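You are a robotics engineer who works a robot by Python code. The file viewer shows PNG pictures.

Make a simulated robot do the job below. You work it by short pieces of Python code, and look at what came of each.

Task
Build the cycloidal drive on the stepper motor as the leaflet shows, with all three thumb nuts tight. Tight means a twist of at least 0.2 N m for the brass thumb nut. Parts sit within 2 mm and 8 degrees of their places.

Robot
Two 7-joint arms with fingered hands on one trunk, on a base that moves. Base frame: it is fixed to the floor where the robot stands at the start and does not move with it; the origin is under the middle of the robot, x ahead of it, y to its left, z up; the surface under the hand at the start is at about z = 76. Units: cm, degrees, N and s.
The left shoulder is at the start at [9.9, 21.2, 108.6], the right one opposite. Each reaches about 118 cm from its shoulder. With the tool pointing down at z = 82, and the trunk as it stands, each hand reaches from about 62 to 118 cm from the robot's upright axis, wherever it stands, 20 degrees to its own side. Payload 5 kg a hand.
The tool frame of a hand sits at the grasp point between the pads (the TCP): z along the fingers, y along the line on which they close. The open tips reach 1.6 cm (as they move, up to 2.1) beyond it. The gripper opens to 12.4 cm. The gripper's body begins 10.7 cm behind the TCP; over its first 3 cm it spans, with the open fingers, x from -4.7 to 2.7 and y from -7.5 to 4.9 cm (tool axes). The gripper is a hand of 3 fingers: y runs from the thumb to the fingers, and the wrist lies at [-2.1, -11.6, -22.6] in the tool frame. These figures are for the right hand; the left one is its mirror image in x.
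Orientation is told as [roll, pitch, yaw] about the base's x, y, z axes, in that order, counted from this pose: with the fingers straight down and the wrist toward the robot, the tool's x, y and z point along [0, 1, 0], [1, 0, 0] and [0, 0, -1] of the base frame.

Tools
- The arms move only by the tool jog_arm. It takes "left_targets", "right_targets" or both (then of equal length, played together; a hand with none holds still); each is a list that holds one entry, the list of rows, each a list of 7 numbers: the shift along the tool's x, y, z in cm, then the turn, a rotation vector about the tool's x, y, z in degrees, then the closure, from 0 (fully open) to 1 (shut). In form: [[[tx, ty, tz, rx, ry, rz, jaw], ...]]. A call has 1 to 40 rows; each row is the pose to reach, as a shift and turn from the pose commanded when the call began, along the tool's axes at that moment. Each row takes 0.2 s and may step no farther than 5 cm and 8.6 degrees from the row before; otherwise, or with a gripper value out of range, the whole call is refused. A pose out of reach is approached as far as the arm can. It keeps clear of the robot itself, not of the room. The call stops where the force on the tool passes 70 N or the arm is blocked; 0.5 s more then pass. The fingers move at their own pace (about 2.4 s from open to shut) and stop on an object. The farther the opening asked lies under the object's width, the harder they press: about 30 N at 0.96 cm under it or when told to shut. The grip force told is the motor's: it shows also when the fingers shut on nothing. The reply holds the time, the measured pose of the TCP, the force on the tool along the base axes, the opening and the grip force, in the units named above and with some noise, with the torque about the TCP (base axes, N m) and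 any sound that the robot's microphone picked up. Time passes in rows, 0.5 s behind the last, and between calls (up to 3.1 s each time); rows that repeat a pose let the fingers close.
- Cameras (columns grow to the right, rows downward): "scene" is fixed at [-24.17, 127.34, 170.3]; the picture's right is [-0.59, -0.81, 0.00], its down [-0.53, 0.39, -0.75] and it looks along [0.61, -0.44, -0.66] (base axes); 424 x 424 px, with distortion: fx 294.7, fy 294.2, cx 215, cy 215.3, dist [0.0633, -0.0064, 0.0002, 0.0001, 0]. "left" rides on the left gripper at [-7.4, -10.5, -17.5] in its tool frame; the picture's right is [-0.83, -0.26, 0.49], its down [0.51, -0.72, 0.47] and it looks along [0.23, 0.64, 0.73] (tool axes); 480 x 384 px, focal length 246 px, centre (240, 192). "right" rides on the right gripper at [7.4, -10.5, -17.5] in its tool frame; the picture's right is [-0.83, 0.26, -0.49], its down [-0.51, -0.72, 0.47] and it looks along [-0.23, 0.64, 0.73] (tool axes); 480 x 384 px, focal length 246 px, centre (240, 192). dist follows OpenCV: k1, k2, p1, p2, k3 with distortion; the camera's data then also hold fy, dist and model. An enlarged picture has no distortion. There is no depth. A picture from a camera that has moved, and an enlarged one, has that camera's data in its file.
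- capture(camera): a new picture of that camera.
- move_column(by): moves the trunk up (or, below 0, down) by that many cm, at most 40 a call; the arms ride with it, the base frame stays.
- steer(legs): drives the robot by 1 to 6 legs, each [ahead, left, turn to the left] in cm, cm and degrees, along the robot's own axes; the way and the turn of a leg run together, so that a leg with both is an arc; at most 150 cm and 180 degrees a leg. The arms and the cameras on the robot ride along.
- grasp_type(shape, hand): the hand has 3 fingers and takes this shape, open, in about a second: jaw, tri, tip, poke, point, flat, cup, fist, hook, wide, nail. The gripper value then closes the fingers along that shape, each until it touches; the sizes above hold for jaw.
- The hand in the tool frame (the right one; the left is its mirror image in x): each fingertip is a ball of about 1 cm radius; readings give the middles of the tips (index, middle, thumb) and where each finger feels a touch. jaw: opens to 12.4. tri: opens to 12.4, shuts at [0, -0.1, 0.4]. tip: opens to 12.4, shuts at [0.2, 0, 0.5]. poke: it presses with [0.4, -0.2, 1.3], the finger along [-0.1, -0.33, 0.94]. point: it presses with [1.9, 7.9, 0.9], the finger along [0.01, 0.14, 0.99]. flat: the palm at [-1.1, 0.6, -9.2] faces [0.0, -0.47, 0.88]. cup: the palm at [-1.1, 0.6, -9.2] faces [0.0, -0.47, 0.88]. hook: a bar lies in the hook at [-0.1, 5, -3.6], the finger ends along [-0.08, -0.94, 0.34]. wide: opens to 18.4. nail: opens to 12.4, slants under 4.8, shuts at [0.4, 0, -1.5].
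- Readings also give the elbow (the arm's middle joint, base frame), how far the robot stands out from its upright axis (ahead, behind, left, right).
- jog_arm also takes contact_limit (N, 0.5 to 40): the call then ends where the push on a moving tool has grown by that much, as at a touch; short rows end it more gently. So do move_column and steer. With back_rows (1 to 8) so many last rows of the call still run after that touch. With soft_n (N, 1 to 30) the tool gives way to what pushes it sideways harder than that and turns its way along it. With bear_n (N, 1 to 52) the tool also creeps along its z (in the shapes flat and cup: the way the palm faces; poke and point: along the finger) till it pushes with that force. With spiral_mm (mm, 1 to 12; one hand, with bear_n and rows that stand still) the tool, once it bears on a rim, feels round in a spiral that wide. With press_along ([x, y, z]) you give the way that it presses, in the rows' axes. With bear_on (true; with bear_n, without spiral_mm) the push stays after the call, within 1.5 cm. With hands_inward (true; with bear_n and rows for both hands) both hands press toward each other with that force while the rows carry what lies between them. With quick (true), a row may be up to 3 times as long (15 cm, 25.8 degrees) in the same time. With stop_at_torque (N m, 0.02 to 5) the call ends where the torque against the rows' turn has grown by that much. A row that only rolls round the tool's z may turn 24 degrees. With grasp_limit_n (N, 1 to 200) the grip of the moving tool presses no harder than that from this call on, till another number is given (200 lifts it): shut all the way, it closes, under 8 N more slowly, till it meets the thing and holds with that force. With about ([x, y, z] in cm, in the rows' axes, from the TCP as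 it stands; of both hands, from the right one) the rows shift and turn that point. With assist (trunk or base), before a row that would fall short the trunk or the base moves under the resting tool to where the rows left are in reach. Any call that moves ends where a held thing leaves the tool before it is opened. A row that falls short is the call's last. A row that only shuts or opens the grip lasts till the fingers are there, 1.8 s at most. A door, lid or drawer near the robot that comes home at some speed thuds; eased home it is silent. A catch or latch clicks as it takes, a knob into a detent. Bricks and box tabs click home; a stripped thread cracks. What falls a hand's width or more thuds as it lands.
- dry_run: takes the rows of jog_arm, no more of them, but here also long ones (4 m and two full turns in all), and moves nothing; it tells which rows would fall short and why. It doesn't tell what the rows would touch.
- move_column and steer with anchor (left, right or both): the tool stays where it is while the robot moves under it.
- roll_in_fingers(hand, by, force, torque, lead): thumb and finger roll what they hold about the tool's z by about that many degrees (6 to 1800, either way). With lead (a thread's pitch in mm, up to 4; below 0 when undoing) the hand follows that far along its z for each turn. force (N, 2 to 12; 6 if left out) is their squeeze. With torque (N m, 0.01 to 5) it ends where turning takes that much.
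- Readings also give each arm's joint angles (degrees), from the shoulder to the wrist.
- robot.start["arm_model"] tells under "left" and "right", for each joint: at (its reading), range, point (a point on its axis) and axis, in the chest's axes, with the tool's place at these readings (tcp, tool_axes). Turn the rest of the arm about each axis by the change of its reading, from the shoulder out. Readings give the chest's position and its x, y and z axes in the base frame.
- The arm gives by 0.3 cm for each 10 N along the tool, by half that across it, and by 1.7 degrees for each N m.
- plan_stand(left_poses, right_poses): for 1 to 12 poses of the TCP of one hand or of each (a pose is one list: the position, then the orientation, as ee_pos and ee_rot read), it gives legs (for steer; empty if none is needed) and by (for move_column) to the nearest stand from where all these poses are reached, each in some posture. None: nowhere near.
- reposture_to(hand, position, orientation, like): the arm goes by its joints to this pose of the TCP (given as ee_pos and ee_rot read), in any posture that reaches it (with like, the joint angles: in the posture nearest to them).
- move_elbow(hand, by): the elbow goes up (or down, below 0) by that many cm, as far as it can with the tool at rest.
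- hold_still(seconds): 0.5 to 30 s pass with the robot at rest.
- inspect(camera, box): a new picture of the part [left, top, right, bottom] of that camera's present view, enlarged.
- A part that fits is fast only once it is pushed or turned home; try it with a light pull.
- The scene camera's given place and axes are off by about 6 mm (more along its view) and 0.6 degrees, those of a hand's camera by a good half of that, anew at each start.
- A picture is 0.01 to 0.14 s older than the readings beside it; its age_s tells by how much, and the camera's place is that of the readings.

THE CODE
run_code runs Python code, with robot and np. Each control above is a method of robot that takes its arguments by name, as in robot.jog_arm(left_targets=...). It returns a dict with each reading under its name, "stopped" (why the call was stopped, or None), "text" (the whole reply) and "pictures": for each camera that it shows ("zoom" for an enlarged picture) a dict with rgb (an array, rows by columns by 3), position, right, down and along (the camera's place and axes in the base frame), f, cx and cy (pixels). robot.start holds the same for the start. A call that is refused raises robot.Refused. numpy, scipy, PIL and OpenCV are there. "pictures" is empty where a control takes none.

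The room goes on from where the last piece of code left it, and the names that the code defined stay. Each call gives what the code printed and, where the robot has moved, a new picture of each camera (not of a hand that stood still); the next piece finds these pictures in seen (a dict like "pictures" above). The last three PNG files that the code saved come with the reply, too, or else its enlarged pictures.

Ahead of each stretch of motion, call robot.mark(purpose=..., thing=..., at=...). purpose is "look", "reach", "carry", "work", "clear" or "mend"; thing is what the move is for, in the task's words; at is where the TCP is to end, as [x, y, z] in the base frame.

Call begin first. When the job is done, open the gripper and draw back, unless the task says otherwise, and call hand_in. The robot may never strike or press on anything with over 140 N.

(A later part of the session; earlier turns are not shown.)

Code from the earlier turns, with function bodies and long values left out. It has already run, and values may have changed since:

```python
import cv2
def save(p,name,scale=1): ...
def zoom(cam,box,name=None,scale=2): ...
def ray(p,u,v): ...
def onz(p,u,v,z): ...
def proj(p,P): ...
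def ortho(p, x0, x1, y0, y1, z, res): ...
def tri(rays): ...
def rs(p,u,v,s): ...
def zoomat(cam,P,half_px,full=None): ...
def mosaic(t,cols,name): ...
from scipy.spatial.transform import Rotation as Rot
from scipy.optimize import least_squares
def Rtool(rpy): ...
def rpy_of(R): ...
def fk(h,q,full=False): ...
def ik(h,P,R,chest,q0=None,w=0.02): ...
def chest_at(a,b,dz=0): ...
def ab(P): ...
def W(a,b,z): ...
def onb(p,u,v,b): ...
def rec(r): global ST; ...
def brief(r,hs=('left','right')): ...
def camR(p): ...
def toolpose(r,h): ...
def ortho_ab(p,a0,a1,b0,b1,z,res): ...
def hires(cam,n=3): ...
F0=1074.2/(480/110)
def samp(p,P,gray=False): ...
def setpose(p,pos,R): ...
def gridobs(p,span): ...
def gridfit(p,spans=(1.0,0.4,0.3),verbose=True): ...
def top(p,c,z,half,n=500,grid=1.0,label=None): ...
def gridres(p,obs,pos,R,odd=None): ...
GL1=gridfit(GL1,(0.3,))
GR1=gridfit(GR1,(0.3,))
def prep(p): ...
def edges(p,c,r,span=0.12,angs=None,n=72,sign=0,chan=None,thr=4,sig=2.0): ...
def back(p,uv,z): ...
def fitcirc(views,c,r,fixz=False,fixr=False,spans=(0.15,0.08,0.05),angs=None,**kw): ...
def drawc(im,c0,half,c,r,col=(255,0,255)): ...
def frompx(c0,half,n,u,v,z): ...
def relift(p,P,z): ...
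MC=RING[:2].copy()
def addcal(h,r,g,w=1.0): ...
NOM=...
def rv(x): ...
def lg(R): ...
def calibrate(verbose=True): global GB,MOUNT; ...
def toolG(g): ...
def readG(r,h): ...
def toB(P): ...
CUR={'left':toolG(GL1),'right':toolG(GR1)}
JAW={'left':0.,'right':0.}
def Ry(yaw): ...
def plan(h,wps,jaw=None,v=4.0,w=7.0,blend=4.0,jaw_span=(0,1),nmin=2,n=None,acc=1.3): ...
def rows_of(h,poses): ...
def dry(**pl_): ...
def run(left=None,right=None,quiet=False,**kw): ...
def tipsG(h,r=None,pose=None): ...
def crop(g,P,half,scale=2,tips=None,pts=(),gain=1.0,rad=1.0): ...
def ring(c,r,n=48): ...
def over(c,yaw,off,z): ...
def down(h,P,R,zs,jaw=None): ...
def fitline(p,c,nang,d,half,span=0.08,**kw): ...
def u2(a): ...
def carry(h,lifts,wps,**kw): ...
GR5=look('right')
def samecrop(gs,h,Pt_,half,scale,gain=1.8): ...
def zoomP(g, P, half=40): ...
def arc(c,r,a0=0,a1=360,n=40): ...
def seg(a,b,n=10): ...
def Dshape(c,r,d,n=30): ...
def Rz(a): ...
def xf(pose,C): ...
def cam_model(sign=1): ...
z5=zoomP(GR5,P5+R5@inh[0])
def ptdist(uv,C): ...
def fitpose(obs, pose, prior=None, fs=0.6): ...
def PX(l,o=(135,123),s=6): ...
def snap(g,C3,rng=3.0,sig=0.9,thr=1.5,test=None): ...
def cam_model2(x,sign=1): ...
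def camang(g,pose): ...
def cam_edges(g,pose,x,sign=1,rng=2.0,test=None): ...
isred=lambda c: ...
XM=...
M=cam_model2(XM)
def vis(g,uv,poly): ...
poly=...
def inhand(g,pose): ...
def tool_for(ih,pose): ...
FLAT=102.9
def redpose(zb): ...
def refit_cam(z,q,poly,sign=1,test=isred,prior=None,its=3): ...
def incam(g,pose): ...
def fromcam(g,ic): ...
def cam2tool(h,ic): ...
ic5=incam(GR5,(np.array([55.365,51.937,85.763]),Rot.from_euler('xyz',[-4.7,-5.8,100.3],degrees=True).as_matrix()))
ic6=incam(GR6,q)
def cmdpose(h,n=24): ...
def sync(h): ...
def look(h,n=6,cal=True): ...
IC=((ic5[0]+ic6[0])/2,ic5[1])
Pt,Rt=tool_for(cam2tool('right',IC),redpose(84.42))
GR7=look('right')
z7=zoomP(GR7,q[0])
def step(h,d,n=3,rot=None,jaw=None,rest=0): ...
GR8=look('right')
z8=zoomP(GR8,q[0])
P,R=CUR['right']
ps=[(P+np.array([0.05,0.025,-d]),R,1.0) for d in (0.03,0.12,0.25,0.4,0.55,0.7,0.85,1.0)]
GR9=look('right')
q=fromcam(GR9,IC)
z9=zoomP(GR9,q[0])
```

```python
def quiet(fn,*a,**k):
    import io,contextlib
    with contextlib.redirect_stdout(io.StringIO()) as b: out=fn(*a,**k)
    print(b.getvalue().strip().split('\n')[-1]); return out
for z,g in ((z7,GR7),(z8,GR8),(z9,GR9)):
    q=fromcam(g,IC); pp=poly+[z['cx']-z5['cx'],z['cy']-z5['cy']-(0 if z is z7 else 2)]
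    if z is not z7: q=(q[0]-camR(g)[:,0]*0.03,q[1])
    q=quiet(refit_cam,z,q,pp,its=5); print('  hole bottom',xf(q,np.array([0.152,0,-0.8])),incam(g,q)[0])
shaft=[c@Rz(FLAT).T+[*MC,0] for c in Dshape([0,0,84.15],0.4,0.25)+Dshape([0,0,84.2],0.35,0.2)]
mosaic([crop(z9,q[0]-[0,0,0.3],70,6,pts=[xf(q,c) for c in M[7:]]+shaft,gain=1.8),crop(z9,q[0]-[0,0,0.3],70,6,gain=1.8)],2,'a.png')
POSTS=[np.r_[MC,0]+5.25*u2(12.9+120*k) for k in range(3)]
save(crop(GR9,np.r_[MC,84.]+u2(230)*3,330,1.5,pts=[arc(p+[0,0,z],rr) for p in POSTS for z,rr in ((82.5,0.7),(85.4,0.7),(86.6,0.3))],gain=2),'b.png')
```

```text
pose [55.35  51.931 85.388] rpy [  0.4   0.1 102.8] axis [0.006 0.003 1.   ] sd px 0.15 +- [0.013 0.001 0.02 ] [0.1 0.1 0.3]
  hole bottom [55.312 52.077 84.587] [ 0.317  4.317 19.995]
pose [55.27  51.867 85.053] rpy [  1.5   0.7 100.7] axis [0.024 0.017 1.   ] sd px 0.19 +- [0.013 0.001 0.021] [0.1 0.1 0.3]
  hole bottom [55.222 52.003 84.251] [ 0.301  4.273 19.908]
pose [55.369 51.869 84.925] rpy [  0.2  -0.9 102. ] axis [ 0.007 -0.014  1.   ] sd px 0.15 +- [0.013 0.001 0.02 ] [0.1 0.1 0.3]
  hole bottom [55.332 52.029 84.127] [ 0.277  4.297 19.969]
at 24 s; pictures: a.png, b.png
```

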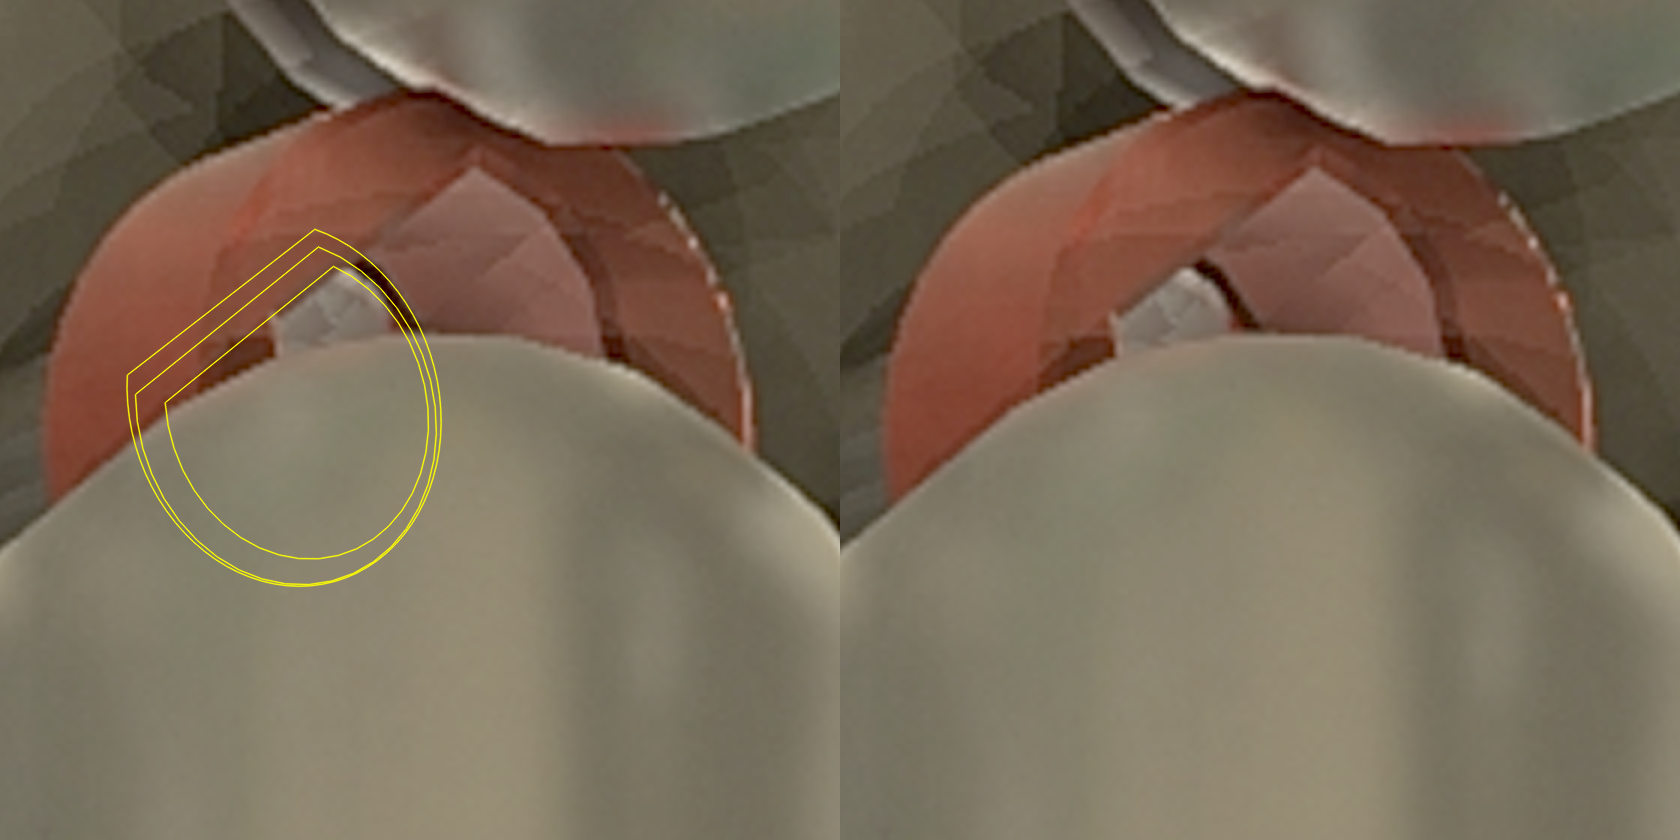

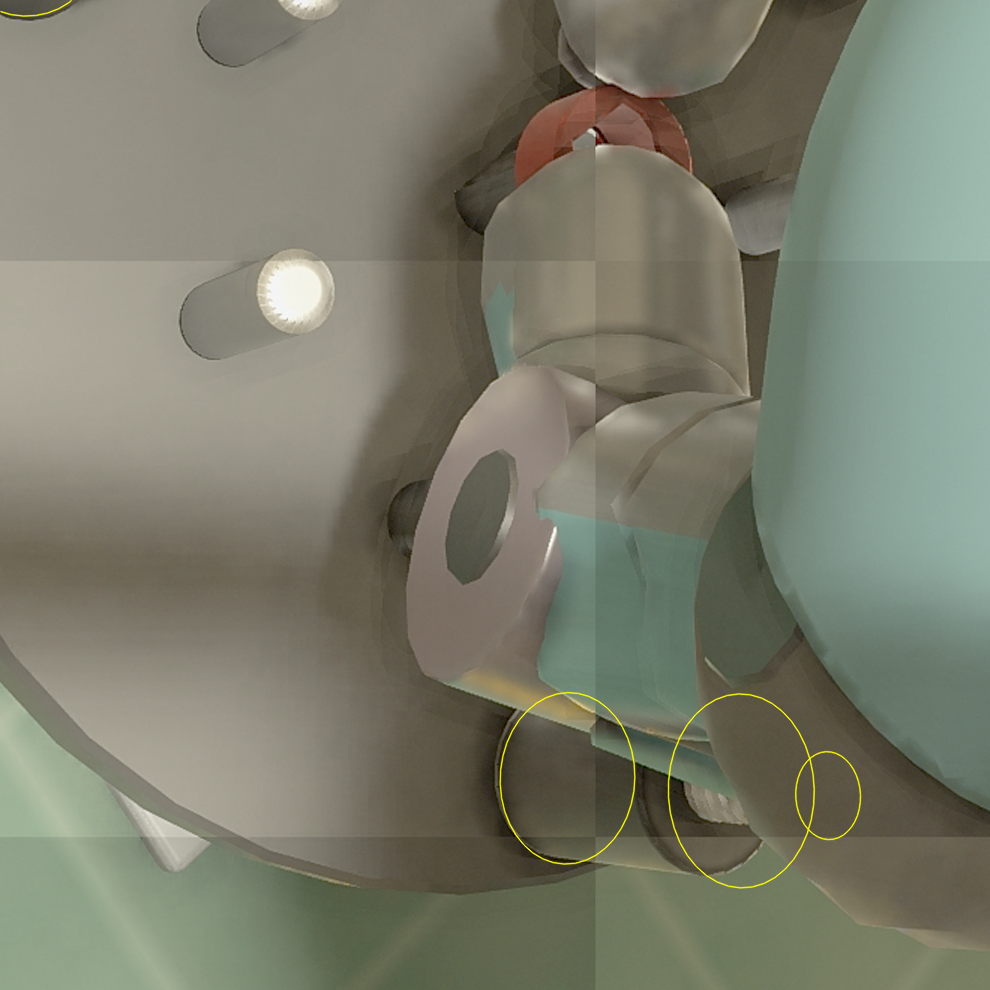

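```python
P,R=CUR['right']
ps=[(P+np.array([-0.01,-0.015,-d]),R,1.0) for d in (0.08,0.18,0.3,0.45,0.6,0.75,0.9)]
r=run(right=ps,contact_limit=5)
GR10=look('right')
q=fromcam(GR10,incam(GR9,q)); z10=zoomP(GR10,q[0])
q=quiet(refit_cam,z10,q,poly+[z10['cx']-z5['cx'],z10['cy']-z5['cy']-2],its=5); print('  hole bottom',xf(q,np.array([0.152,0,-0.8])),incam(GR10,q)[0])
mosaic([crop(z10,q[0]-[0,0,0.3],110,4,pts=[xf(q,c) for c in M[:3]]+shaft,gain=1.8),crop(z10,q[0]-[0,0,0.3],110,4,gain=1.8)],2,'a.png')
```

```text
t 25.2 stopped: stopped in row 5 (right hand): the force on the tool changed by as much as was asked; the commanded pose now lies on the row's line, as far along as the tool got
right [55.69, 52.01, 83.72] [-3.0, 6.5, 41.6] F [-0.9, -0.5, -0.4] T [-0.02, -0.02, -0.03] w 0.7 g 5.7 [[0.61, 1.23, -1.48], [-1.32, -0.23, -6.96], [0.4, -1.68, -1.6]]
{'right_touch': [[0.28, 0.38, -0.67], None, [0.23, -1.1, -0.65]], "right joints allow a turn about the tool's z of": [140.0, -140.0], 'stopped in row 5 (right hand)': "the force on the tool changed by as much as was asked; the commanded pose now lies on the row's line, as far along as the tool got"}
grid n 544 sd [0. 0. 0.]
right tool in G [55.805 51.704 83.539] [-2.993  6.551 41.434] | real-commanded [ 0.035 -0.001  0.06 ] [-0.02  -0.385 -0.222]
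pose [55.123 51.904 85.319] rpy [  5.    0.4 101.5] axis [0.084 0.024 0.996] sd px 0.74 +- [0.076 0.004 0.119] [0.5 0.6 1.5]
  hole bottom [55.025 52.033 84.521] [ 0.28   4.172 19.413]
at 25 s; pictures: scene, a.png
```

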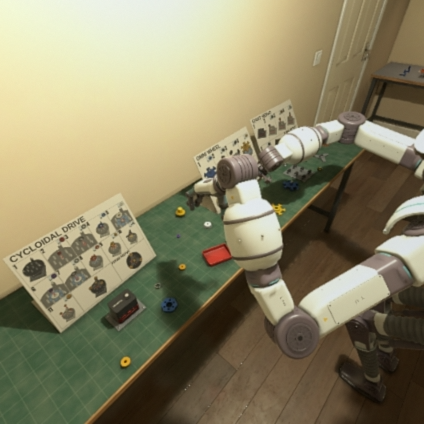

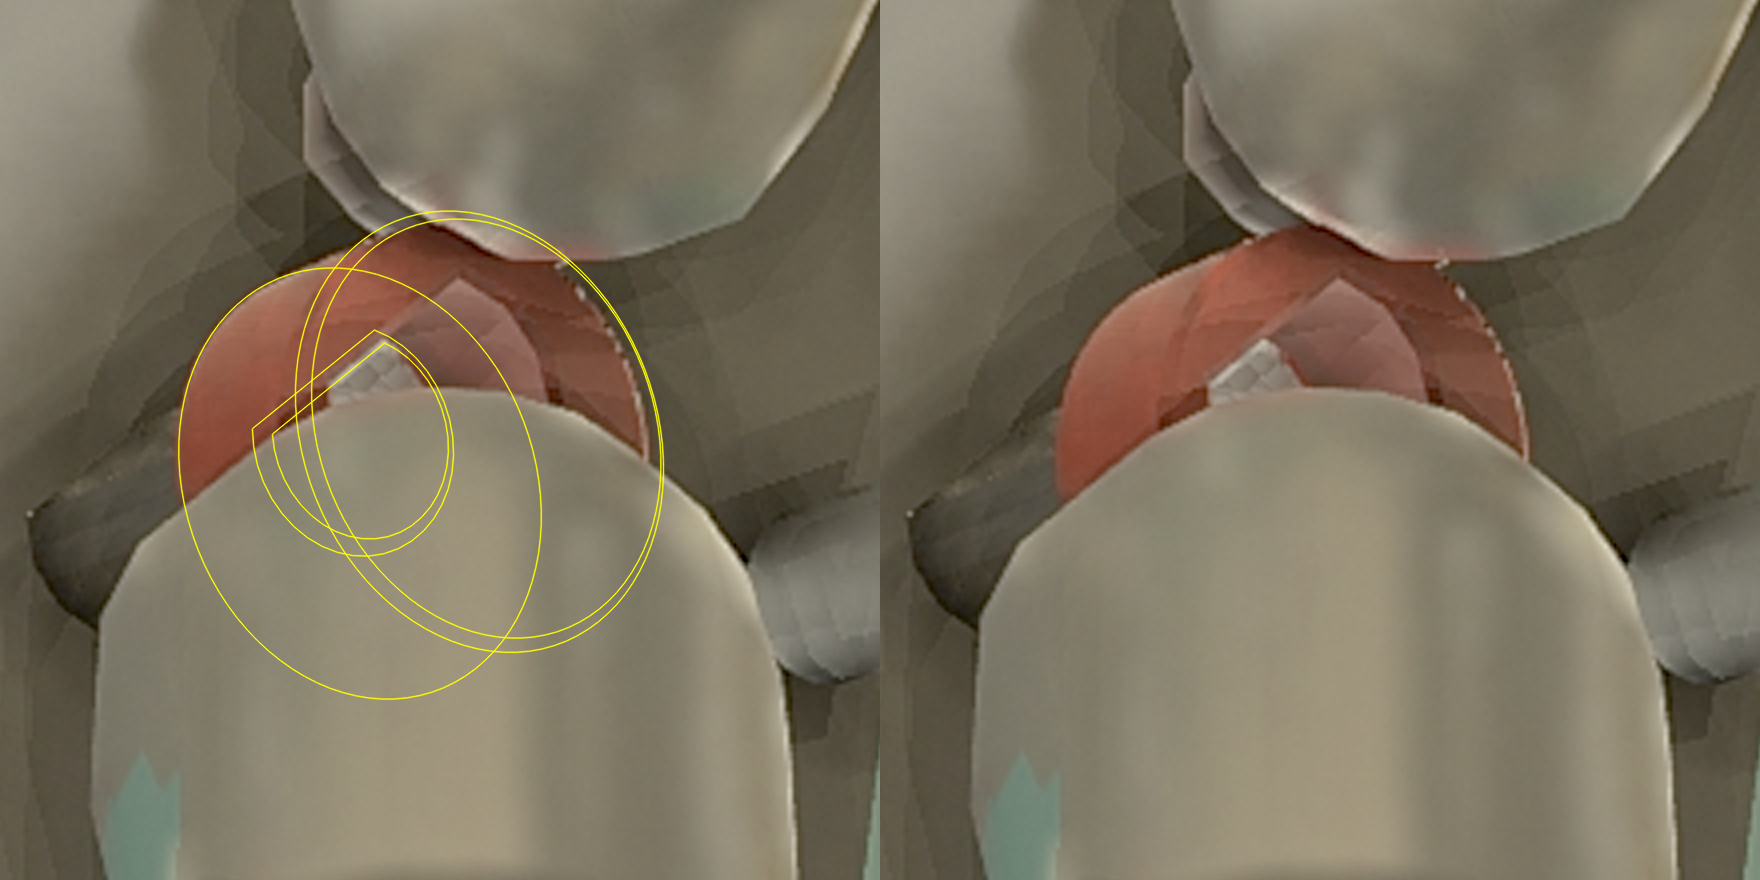

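```python
pp=poly+[z10['cx']-z5['cx'],z10['cy']-z5['cy']-1]
for zb in (84.1,84.0,83.9):
    q=redpose(zb)
    q=quiet(refit_cam,z10,q,pp,its=3,prior=lambda q:(xf(q,np.array([0.152,0,-0.8]))[:2]-MC)*30)
    q=quiet(refit_cam,z10,q,pp,its=3); print('  hole bottom',xf(q,np.array([0.152,0,-0.8])),incam(GR10,q)[0])
mosaic([crop(z10,q[0]-[0,0,0.3],70,6,pts=[xf(q,c) for c in M]+shaft,gain=1.8),crop(z10,q[0]-[0,0,0.3],70,6,gain=1.8)],2,'a.png')
print(ST['text'])
print(tipsG('right',pose=toolG(GR10)))
```

```text
pose [55.396 51.851 84.798] rpy [  1.4  -3.6 104.2] axis [ 0.039 -0.055  0.998] sd px 0.52 +- [0.02  0.003 0.03 ] [0.4 0.3 1.3]
pose [55.337 51.847 84.888] rpy [  1.3  -3.9 104.5] axis [ 0.038 -0.061  0.997] sd px 0.39 +- [0.026 0.003 0.04 ] [0.3 0.3 1.1]
  hole bottom [55.268 52.042 84.1  ] [ 0.255  4.331 19.87 ]
pose [55.38  51.884 84.8  ] rpy [  0.4   0.1 102.7] axis [0.007 0.004 1.   ] sd px 0.20 +- [0.007 0.001 0.011] [0.1 0.1 0.4]
pose [55.384 51.884 84.793] rpy [  0.4   0.1 102.7] axis [0.006 0.003 1.   ] sd px 0.19 +- [0.013 0.001 0.021] [0.1 0.1 0.4]
  hole bottom [55.345 52.03  83.993] [ 0.229  4.322 19.979]
pose [55.38  51.877 84.788] rpy [  0.1  -0.2 101.2] axis [ 0.003 -0.003  1.   ] sd px 0.40 +- [0.014 0.002 0.021] [0.2 0.2 0.7]
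pose [55.385 51.884 84.793] rpy [  0.5   0.1 102.4] axis [0.009 0.003 1.   ] sd px 0.21 +- [0.013 0.001 0.021] [0.1 0.1 0.4]
  hole bottom [55.345 52.03  83.993] [ 0.23   4.322 19.979]
time: 25.2
left_ee_pos: [36.71, 85.17, 106.83]
left_ee_rot: [0.0, 0.0, 12.3]
left_contact_force: [-0.7, 0.7, -0.2]
left_ft_torque: [0.01, 0.0, -0.03]
left_width: 12.36
left_gripper_force: 0.1
left_shape: jaw
left_fingertips: [[-0.9, 7.07, 0.46], [1.62, 7.14, 0.52], [-0.04, -7.18, 0.19]]
left_joint angles: [80.0, 63.1, 1.4, 108.0, 66.5, -105.8, 16.0]
left_elbow: [-3.39, 87.53, 95.36]
right_ee_pos: [55.69, 52.01, 83.72]
right_ee_rot: [-3.0, 6.5, 41.6]
right_contact_force: [-0.9, -0.5, -0.4]
right_ft_torque: [-0.02, -0.02, -0.03]
right_width: 0.7
right_gripper_force: 5.7
right_shape: nail
right_fingertips: [[0.61, 1.23, -1.48], [-1.32, -0.23, -6.96], [0.4, -1.68, -1.6]]
right_touch: [[0.28, 0.38, -0.67], -, [0.23, -1.1, -0.65]]
right_joint angles: [129.5, 15.4, -95.2, 92.3, 67.3, -67.7, 52.2]
right_elbow: [45.22, 1.46, 110.87]
right joints allow a turn about the tool's z of: [140.0, -140.0]
trunk travel left (down, up): [-27.3, 29.0]
robot x, y, heading: [-16.66, 19.26, 12.0]
stands out: [84.6, 29.8, 72.7, 37.8]
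chest position: [-8.63, 20.98, 109.62]
chest axes: [[0.7885, 0.1705, -0.591], [-0.2113, 0.9774, 0.0], [0.5777, 0.1249, 0.8067]]
stopped in row 5 (right hand): the force on the tool changed by as much as was asked; the commanded pose now lies on the row's line, as far along as the tool got
[[56.39  53.137 84.835]
 [56.865 51.367 90.539]
 [54.368 51.081 85.297]]
at 25 s; pictures: a.png
```

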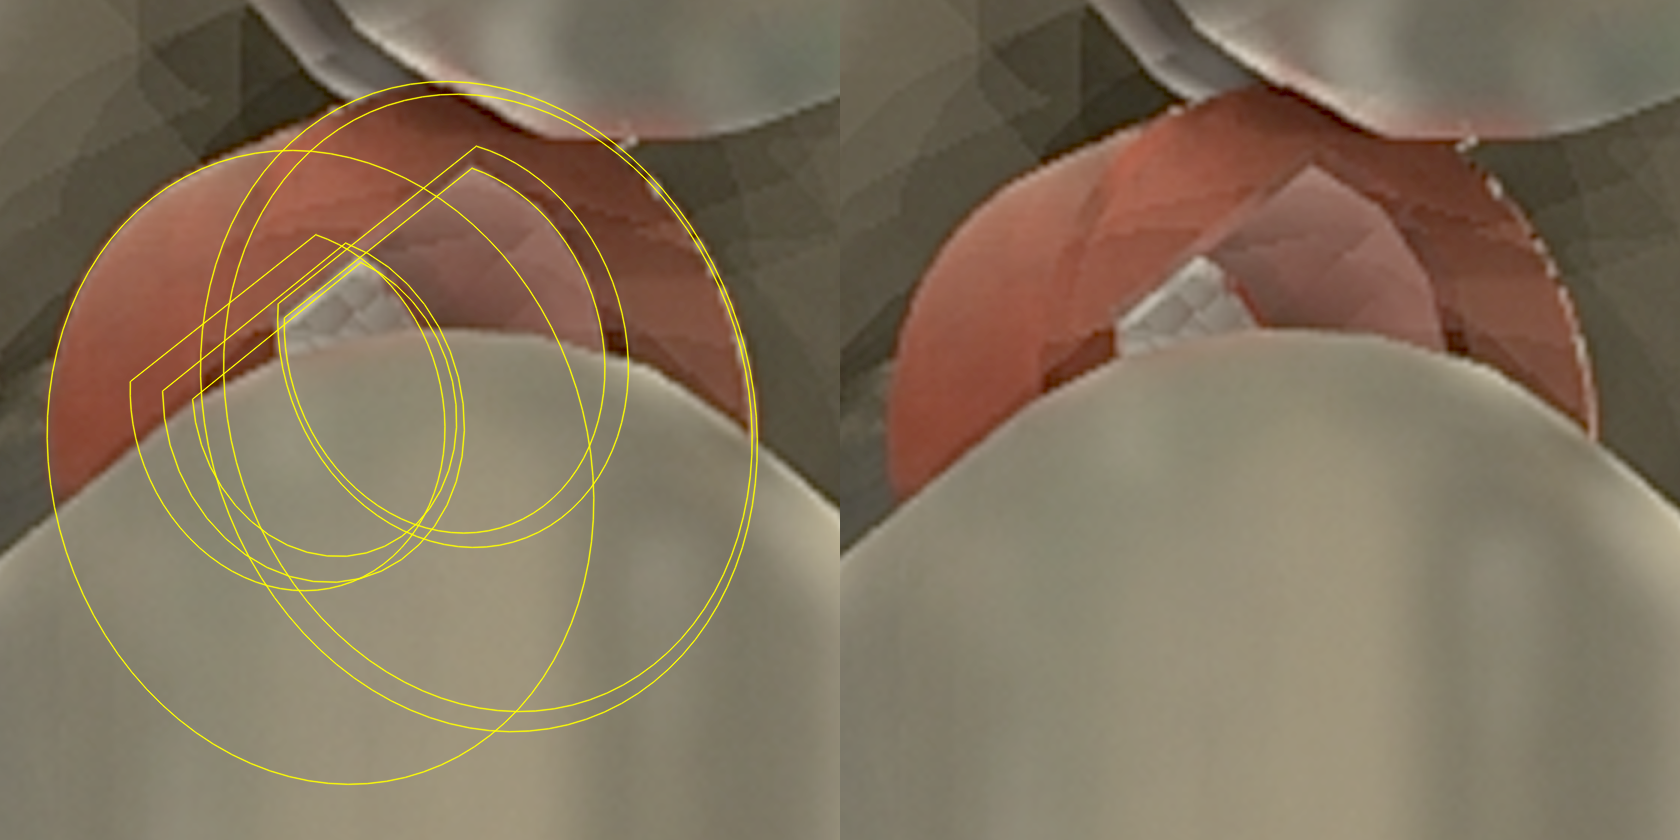

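```python
print('rigid estimate',xf(fromcam(GR10,IC),np.array([0.152,0,-0.8])))
P,R=CUR['right']
ps=[(P+np.array([-0.06,0.02,-d]),R,1.0) for d in (0.03,0.15,0.3,0.45,0.6,0.72,0.8)]
r=run(right=ps,contact_limit=8)
q10=q; GR11=look('right')
q=fromcam(GR11,incam(GR10,q10)); z11=zoomP(GR11,q[0]); print('rigid estimate',xf(fromcam(GR11,IC),np.array([0.152,0,-0.8])))
q=redpose(q[0][2]-0.8)
q=quiet(refit_cam,z11,q,poly+[z11['cx']-z5['cx'],z11['cy']-z5['cy']-1],its=5); print('  hole bottom',xf(q,np.array([0.152,0,-0.8])),incam(GR11,q)[0])
mosaic([crop(z11,q[0]-[0,0,0.3],110,4,pts=[xf(q,c) for c in M[:3]]+shaft,gain=1.8),crop(z11,q[0]-[0,0,0.3],110,4,gain=1.8)],2,'a.png')
```

```text
rigid estimate [55.429 52.005 84.033]
t 27.2 stopped: stopped in row 7 (right hand): the force on the tool changed by as much as was asked; the commanded pose now lies on the row's line, as far along as the tool got
right [55.78, 52.18, 83.57] [-2.8, 6.4, 41.9] F [-1.9, -0.3, 3.2] T [0.06, -0.21, 0.06] w 0.7 g 6.0 [[0.61, 1.08, -1.48], [-1.29, -0.25, -7.09], [0.29, -1.69, -1.61]]
{'right_touch': [[0.34, 0.45, -0.62], [-2.1, 3.8, -3.17], [0.25, -0.97, -0.62]], "right joints allow a turn about the tool's z of": [140.0, -140.0], 'stopped in row 7 (right hand)': "the force on the tool changed by as much as was asked; the commanded pose now lies on the row's line, as far along as the tool got"}
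grid n 540 sd [0. 0. 0.]
right tool in G [55.767 51.772 83.247] [-2.837  6.419 41.871] | real-commanded [0.06  0.046 0.119] [ 0.161 -0.385  0.196]
rigid estimate [55.381 52.072 83.722]
pose [55.016 51.875 85.09 ] rpy [10.1  1.7 98.6] axis [0.169 0.056 0.984] sd px 0.58 +- [0.067 0.006 0.114] [0.9 1.1 2. ]
  hole bottom [54.859 51.981 84.298] [ 0.309  4.235 19.298]
at 27 s; pictures: scene, right, a.png
```

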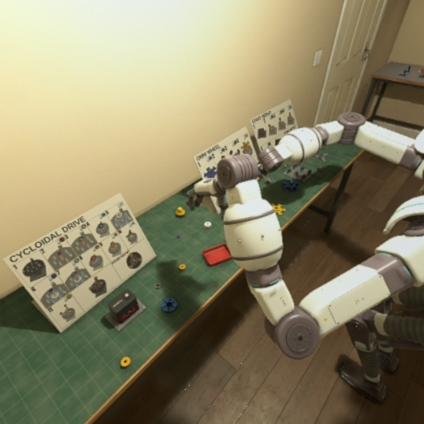

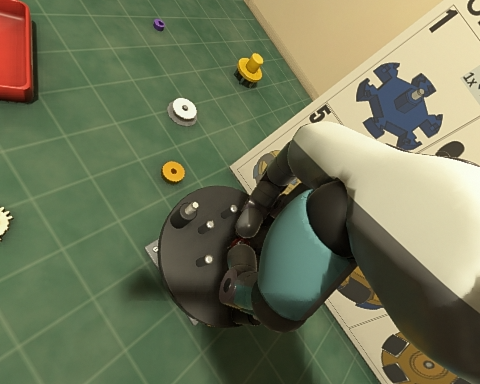

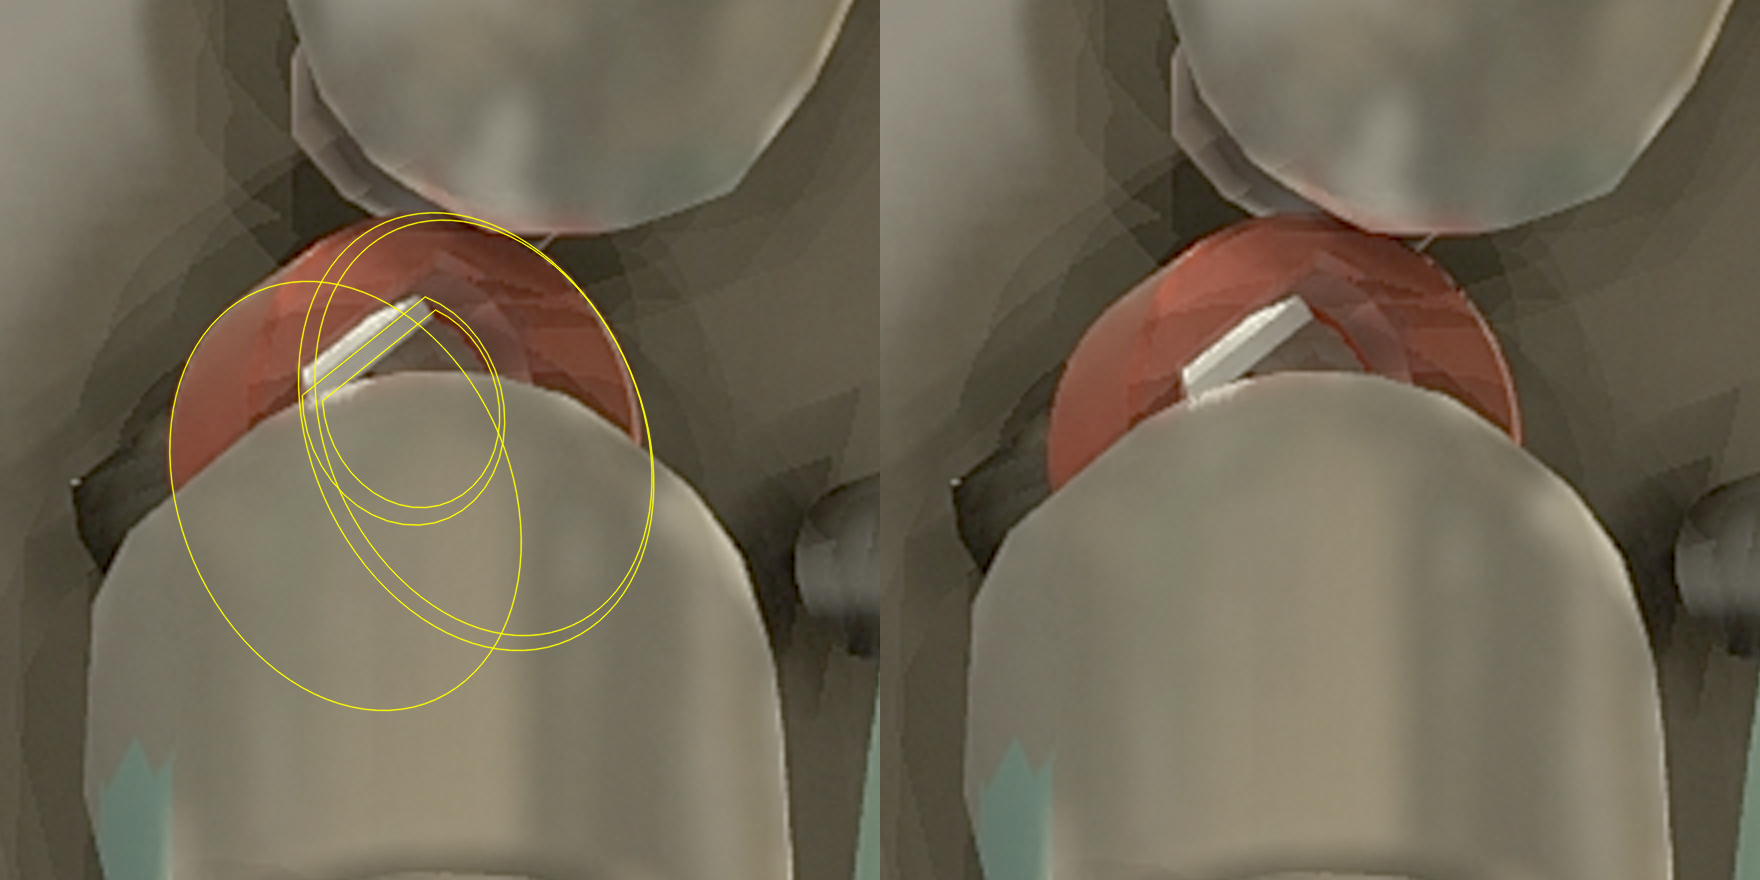

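```python
P,R=CUR['right']
robot.mark(purpose='clear',thing='red cam',at=toB(P+[0,0,4.5]))
ps=[(P+[0,0,0.12],R,0.93),(P+[0,0,0.2],R,0.86),(P+[0,0,0.3],R,0.86),(P+[0,0,0.5],R,0.86)]
keep=CUR['right']; CUR['right']=(ps[-1][0],R); JAW['right']=0.86
ps+=plan('right',[(P+[0,0,4.5],R)],v=1.6); CUR['right']=keep
r=run(right=ps)
GR12=look('right')
z=zoomP(GR12,np.r_[MC,83.])
q=redpose(82.5)
mosaic([crop(z,q[0]-[0,0,0.3],130,3,pts=[xf(q,c) for c in M[:3]]+shaft,gain=1.8),crop(z,q[0]-[0,0,0.3],130,3,gain=1.8)],2,'a.png')
```

```text
t 30.2 stopped: None
right [55.74, 52.13, 87.96] [-2.7, 6.7, 41.9] F [-1.0, 0.1, -0.1] T [0.0, -0.03, 0.03] w 1.79 g 0.0 [[0.53, 1.88, -1.51], [-1.24, -0.32, -5.67], [0.25, -2.02, -1.56]]
{"right joints allow a turn about the tool's z of": [140.0, -130.0]}
grid n 649 sd [0. 0. 0.]
right tool in G [55.788 51.723 87.752] [-2.659  6.713 41.754] | real-commanded [ 0.095 -0.028  0.112] [ 0.15  -0.056  0.064]
at 30 s; pictures: scene, right, a.png
```

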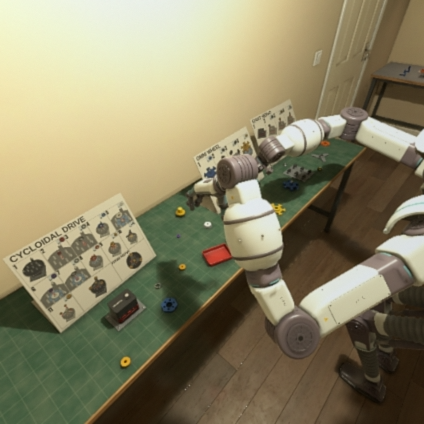

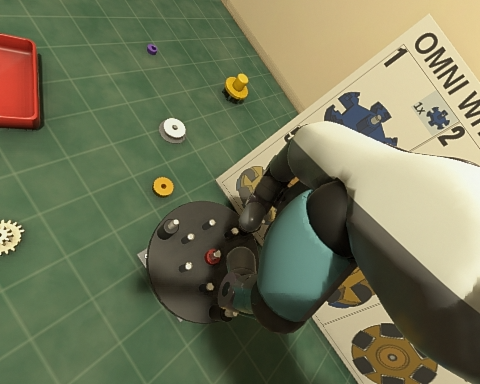

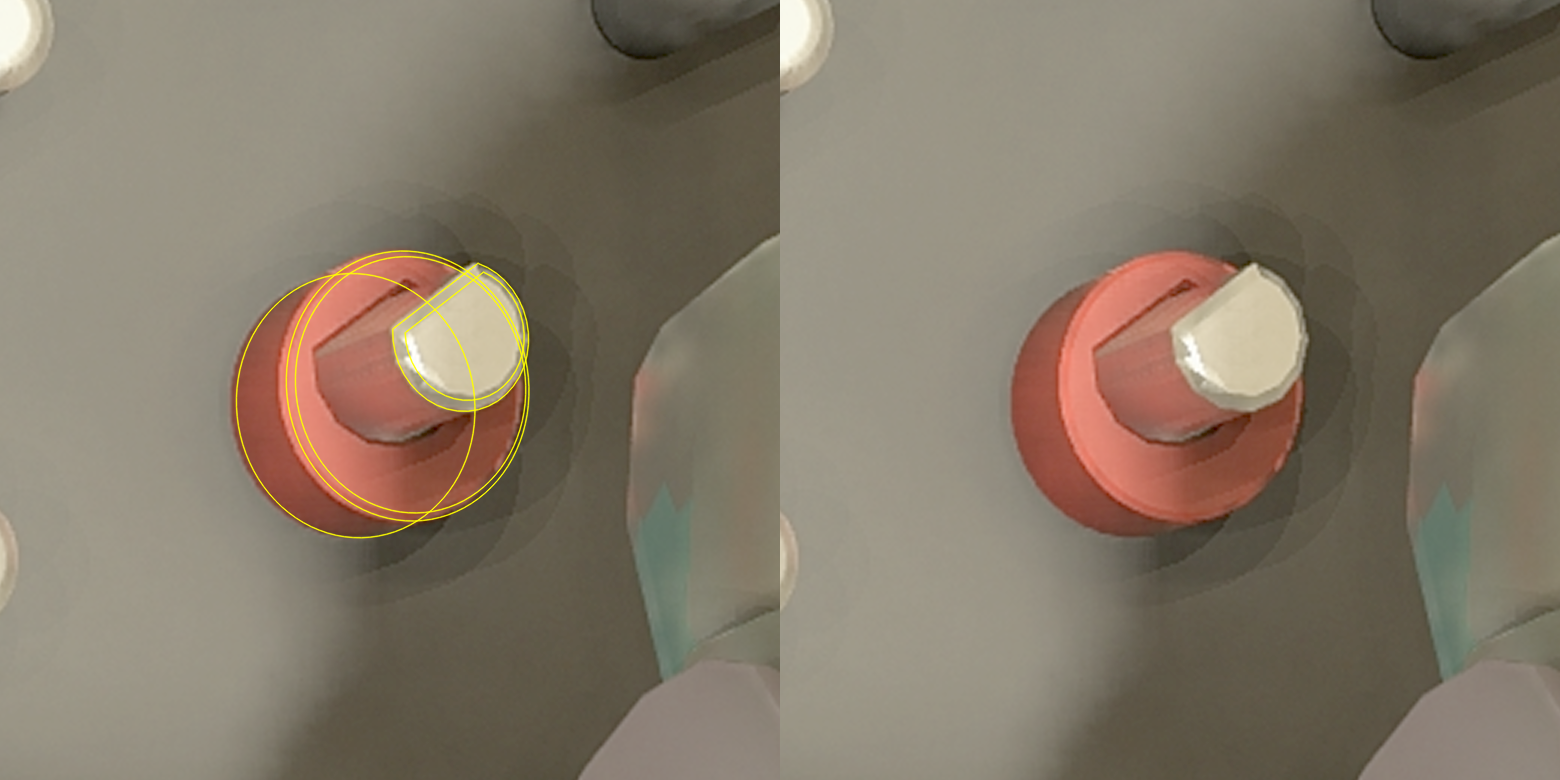

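```python
z12=z
full=np.array([[0,0],[480,0],[480,384],[0,384]],float)
q=redpose(82.4)
for it in range(4):
    obs=[(z12,M[k],uv) for k,uv in cam_edges(z12,q,XM,test=isred) if len(uv) and k in (0,2)]
    q=quiet(fitpose,obs,q,prior=lambda q:np.r_[q[1][:2,2]*200,(np.arctan2(q[1][1,0],q[1][0,0])-np.radians(FLAT))*100,(q[0][2]-83.2)*0.1])
print('hole',xf(q,np.array([0.152,0,-0.8])))
# plate height from the feet of pins
for k in (1,2,3):
    c=np.r_[MC,0]+3.1*u2(25.77+k*360/7); out=[]
    for g in (GR12,GR5):
        a=np.degrees(np.arctan2(*(g['position']-c)[[1,0]])); e=snap(g,arc(c+[0,0,82.42],0.35,a-60,a+60,20),4)
        s=least_squares(lambda y:np.linalg.norm(back(g,e,y[0])[:,:2]-c[:2],axis=1)-0.35,[82.42],loss='cauchy',f_scale=0.01); out.append(s.x[0].round(3))
    print(k,out)
t=[top(g,POSTS[1],zz,1.2,n=400,grid=0.1,label=str(zz)) for zz in (82.4,85.1,86.4) for g in (GR12,GR5)]
t=[(255*(x/255.)**0.6).astype(np.uint8) for x in t]
mosaic(t[0::2]+t[1::2],3,'a.png')
t=[top(g,p,zz,1.2,n=400,grid=0.1,label=str(zz)) for g,p in ((GR1,POSTS[0]),(GR1,POSTS[2]),(GL1,POSTS[0])) for zz in (85.1,86.4)]
t=[(255*(x/255.)**0.6).astype(np.uint8) for x in t]
mosaic(t[0::2]+t[1::2],3,'b.png')
```

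```text
pose [55.393 51.872 83.169] rpy [ -0.2   0.1 102.9] axis [-0.004  0.     1.   ] sd px 0.15 +- [0.007 0.001 0.016] [0.1 0.1 0.1]
pose [55.392 51.872 83.171] rpy [ -0.2   0.1 102.9] axis [-0.004  0.     1.   ] sd px 0.16 +- [0.007 0.001 0.016] [0.1 0.1 0.1]
pose [55.392 51.872 83.171] rpy [ -0.2   0.1 102.9] axis [-0.004  0.     1.   ] sd px 0.16 +- [0.007 0.001 0.016] [0.1 0.1 0.1]
pose [55.392 51.872 83.171] rpy [ -0.2   0.1 102.9] axis [-0.004  0.     1.   ] sd px 0.16 +- [0.007 0.001 0.016] [0.1 0.1 0.1]
hole [55.361 52.02  82.371]
1 [np.float64(82.408), np.float64(82.409)]
2 [np.float64(82.411), np.float64(82.409)]
3 [np.float64(82.407), np.float64(82.409)]
at 30 s; pictures: a.png, b.png
```

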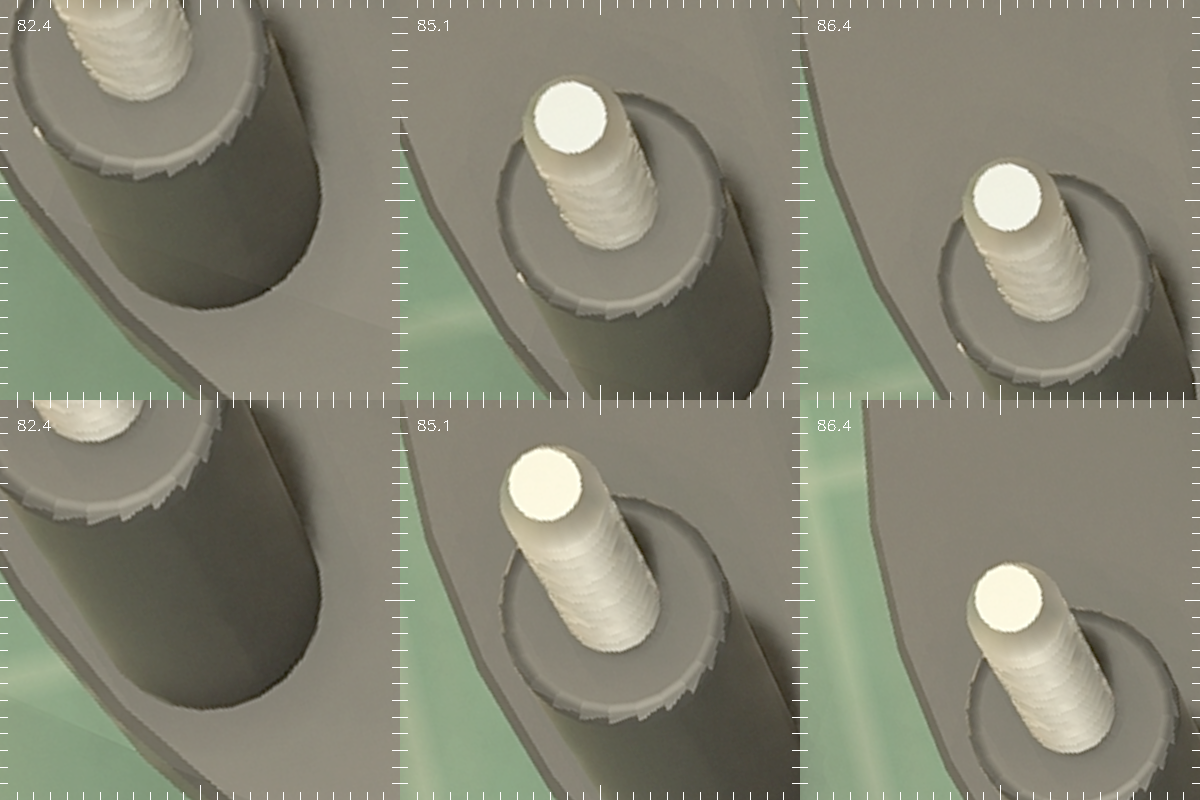

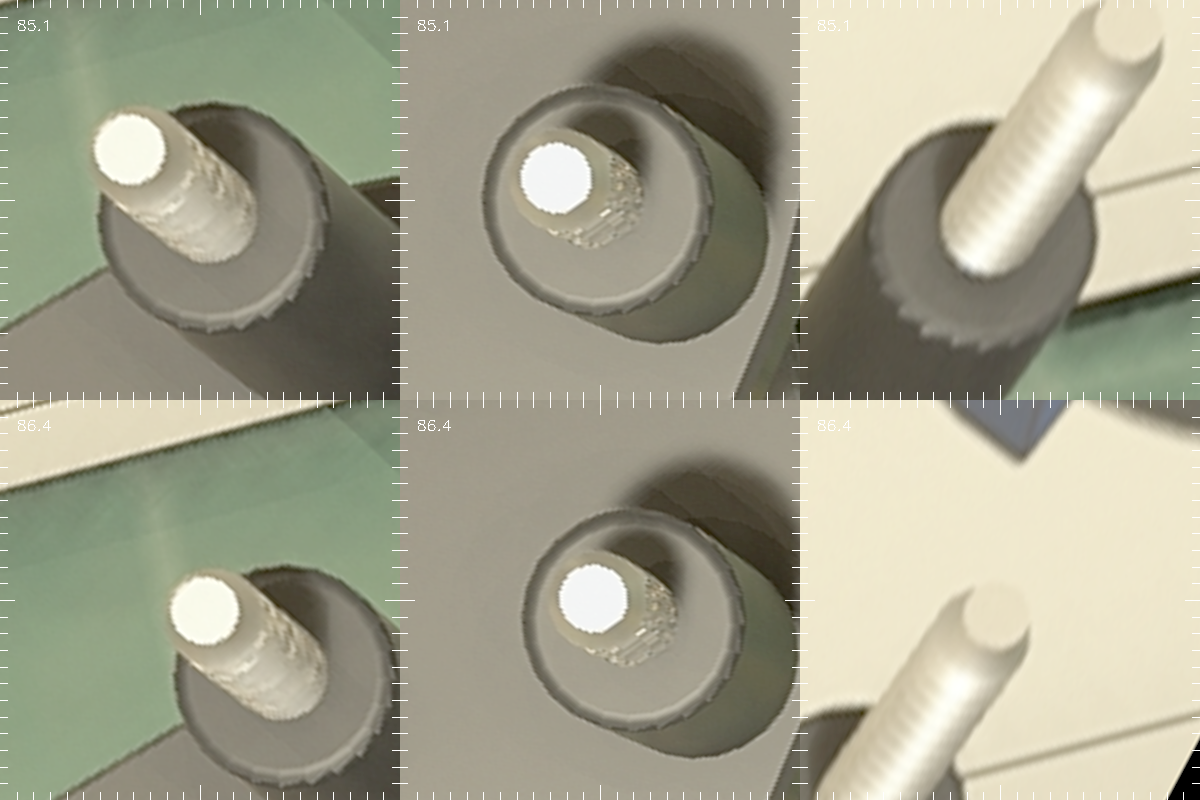

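```python
ZP=82.4
POSTS=[np.r_[MC,0]+5.2*u2(12.9+120*k) for k in range(3)]
PINP=[np.r_[MC,0]+3.1*u2(25.77+k*360/7) for k in range(7)]
CAM1=np.array([55.385,51.868,83.2])
def camat(h,P,R): return setpose(dict(f=F0,cx=240.,cy=192.),P+R@MOUNT[h][0],R@MOUNT[h][1])
WR=W(66,15,83)
print(WR,proj(camat('right',WR,Ry(52)),[[*MC,83],[*MC,90],POSTS[0]+[0,0,86],POSTS[1]+[0,0,86],POSTS[2]+[0,0,86]]))
B1=np.array([42.7,105.35,76.8])
robot.mark(purpose='reach',thing='first bearing',at=toB([B1[0],B1[1],77.5]))
r=rec(robot.grasp_type(shape='tip',hand='left')); brief(r,('left',)); sync('left'); sync('right')
P,R=CUR['right']
pr_=plan('right',[(P+[0,-1,2.5],R),(WR+[0,4,7],48),(WR,52)],jaw=0.72,blend=[2,5])
pl_=plan('left',[([42,104,88],13),([B1[0],B1[1]-0.2,80.0],13)],jaw=0.72,jaw_span=(0,0.8),n=14)
dry(left=pl_+[pl_[-1]]*(len(pr_)-len(pl_)),right=pr_+[pr_[-1]]*(len(pl_)-len(pr_)))
print(np.array([p for p,_,_ in pr_]))
```

```text
[60.985 29.356 83.   ] [[132.063  52.788]
 [145.588 -19.786]
 [183.809  34.49 ]
 [ 91.682 -12.601]
 [127.187  55.691]]
t 31.1 stopped: None
left [36.72, 85.17, 106.83] [0.0, 0.0, 12.3] F [-0.1, -0.3, -0.2] T [0.01, 0.01, 0.0] w 11.66 g 0.1 [[0.01, 7.14, 0.31], [1.34, -0.28, -5.04], [-0.04, -7.18, 0.19]]
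dry {'left': 14, 'right': 14} ['every row is in reach', 'left fingertips at the last pose, as now bent (base frame): [[49.5, 107.1, 79.8], [41.9, 106.5, 85.7], [35.6, 103.8, 79.9]]', 'right fingertips at the last pose, as now bent (base frame): [[61.8, 31.5, 84.8], [61.7, 28.7, 89.0], [59.6, 28.3, 84.9]]']
[[55.697 51.417 88.461]
 [55.929 50.048 89.973]
 [56.902 46.784 90.107]
 [58.036 43.055 90.077]
 [59.17  39.326 90.047]
 [60.255 35.605 89.751]
 [60.918 32.342 87.84 ]
 [60.985 30.613 85.2  ]
 [60.985 29.67  83.55 ]
 [60.985 29.356 83.   ]]
at 32 s; pictures: scene, left
```

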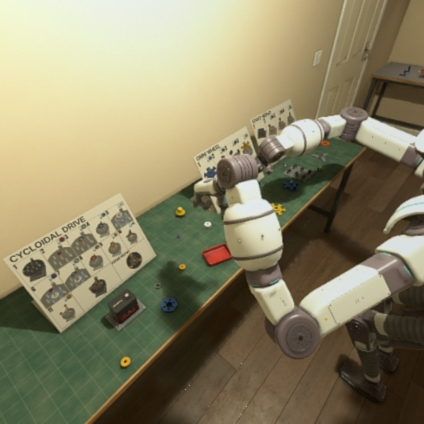

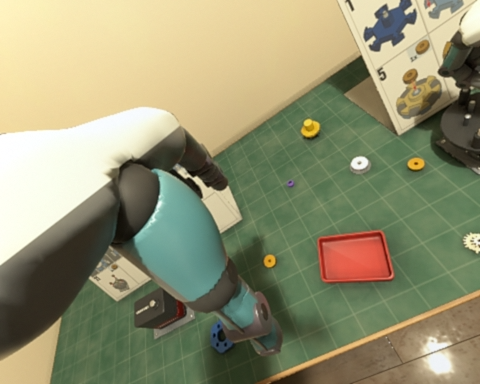

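```python
pts=np.array([np.r_[MC,z]+4.5*u2(a) for z in (82.4,89) for a in range(0,360,45)])
best=[]
for a in (62,66,70):
  for b in (14,17,20):
    for z in (84,88,92,96):
      for yaw in (10,20,30,40,50):
        c=camat('right',W(a,b,z),Ry(yaw)); uv=proj(c,pts)
        m=min(uv[:,0].min(),uv[:,1].min(),(250-uv[:,0]).min(),(384-uv[:,1]).min())
        d=np.r_[MC,83.5]-c['position']
        if m>5: best.append((round(np.degrees(np.arctan2(-d[2],np.hypot(*d[:2])))),round(np.linalg.norm(d)),a,b,z,yaw,round(m),ab(c['position']).round(0).tolist()))
for b_ in sorted(best)[:25]: print(b_)
```

```text
(37, 31, 62, 20, 84, 50, 15, [50.0, 20.0, 102.0])
(37, 37, 62, 14, 88, 50, 14, [50.0, 14.0, 106.0])
(39, 29, 62, 20, 84, 40, 6, [50.0, 22.0, 102.0])
(39, 35, 66, 14, 88, 50, 6, [54.0, 14.0, 106.0])
(40, 29, 66, 20, 84, 50, 5, [54.0, 20.0, 102.0])
(40, 35, 62, 17, 88, 50, 33, [50.0, 17.0, 106.0])
(42, 33, 62, 20, 88, 50, 32, [50.0, 20.0, 106.0])
(42, 33, 66, 17, 88, 50, 27, [54.0, 17.0, 106.0])
(42, 34, 62, 17, 88, 40, 25, [50.0, 19.0, 106.0])
(42, 39, 62, 14, 92, 50, 47, [50.0, 14.0, 110.0])
(44, 32, 62, 17, 88, 30, 20, [50.0, 21.0, 106.0])
(44, 32, 62, 20, 88, 40, 46, [50.0, 22.0, 106.0])
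(44, 32, 66, 17, 88, 40, 23, [54.0, 19.0, 106.0])
(44, 32, 70, 17, 88, 50, 19, [58.0, 17.0, 106.0])
(44, 38, 62, 14, 92, 40, 40, [50.0, 16.0, 110.0])
(44, 38, 62, 17, 92, 50, 56, [50.0, 17.0, 110.0])
(44, 38, 66, 14, 92, 50, 43, [54.0, 14.0, 110.0])
(45, 31, 66, 20, 88, 50, 49, [54.0, 20.0, 106.0])
(45, 37, 70, 14, 92, 50, 19, [58.0, 14.0, 110.0])
(46, 36, 62, 17, 92, 40, 58, [50.0, 19.0, 110.0])
(46, 37, 62, 14, 92, 30, 17, [50.0, 18.0, 110.0])
(46, 37, 66, 14, 92, 40, 19, [54.0, 16.0, 110.0])
(46, 42, 62, 14, 96, 50, 72, [50.0, 14.0, 114.0])
(47, 31, 62, 20, 88, 30, 43, [50.0, 24.0, 106.0])
(47, 36, 62, 20, 92, 50, 45, [50.0, 20.0, 110.0])
at 32 s; pictures: none, as the robot has not moved
```

```python
WR=W(64,16,88.5); P,R=CUR['right']
pr_=plan('right',[(P+[0,-3,1.8],R),(WR,45)],jaw=0.72,blend=3,n=12)
pl_=plan('left',[([42,104,87],13),([B1[0],B1[1]-0.2,80.0],13)],jaw=0.72,jaw_span=(0,0.8),n=14)
r=run(left=pl_,right=pr_)
GL2=look('left'); GR13=look('right')
save(cv2.resize(GL2['rgb'],(1200,960),interpolation=cv2.INTER_AREA),'a.png')
T=tipsG('left',pose=toolG(GL2)); print(T)
save(crop(GL2,T[[0,2]].mean(0)-[0,0,1],260,2,T[[0,2]],gain=1.6),'b.png')
save(zoomat('scene',[B1[0],B1[1],82],26),'c.png',2.2)
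```

```text
t 37.2 stopped: None
left [42.86, 105.67, 80.07] [-0.3, 0.1, 13.0] F [0.3, 0.6, -0.8] T [0.01, 0.01, -0.01] w 3.22 g 0.1 [[-0.04, 2.64, 0.45], [1.2, -0.33, -5.73], [0.02, -2.72, 0.32]]
right [58.81, 30.14, 88.7] [0.3, 0.3, 45.1] F [-0.5, -0.1, -0.2] T [0.02, 0.02, -0.03] w 3.36 g 0.0 [[0.32, 2.74, -1.45], [-1.24, -0.32, -5.67], [0.36, -2.72, -1.56]]
{"left joints allow a turn about the tool's z of": [80.0, -100.0], "right joints allow a turn about the tool's z of": [140.0, -190.0]}
grid n 411 sd [0. 0. 0.]
left tool in G [ 42.955 105.334  79.849] [-0.344  0.081 12.884] | real-commanded [0.203 0.213 0.114] [-0.198  0.013 -0.111]
grid n 537 sd [0. 0. 0.]
right tool in G [58.92  29.835 88.603] [ 0.171  0.175 44.954] | real-commanded [ 0.156 -0.026 -0.003] [-0.003  0.185 -0.084]
[[ 45.527 105.896  79.499]
 [ 42.355 106.48   85.675]
 [ 40.289 104.759  79.636]]
at 37 s; pictures: scene, right, left, a.png, b.png, c.png
```

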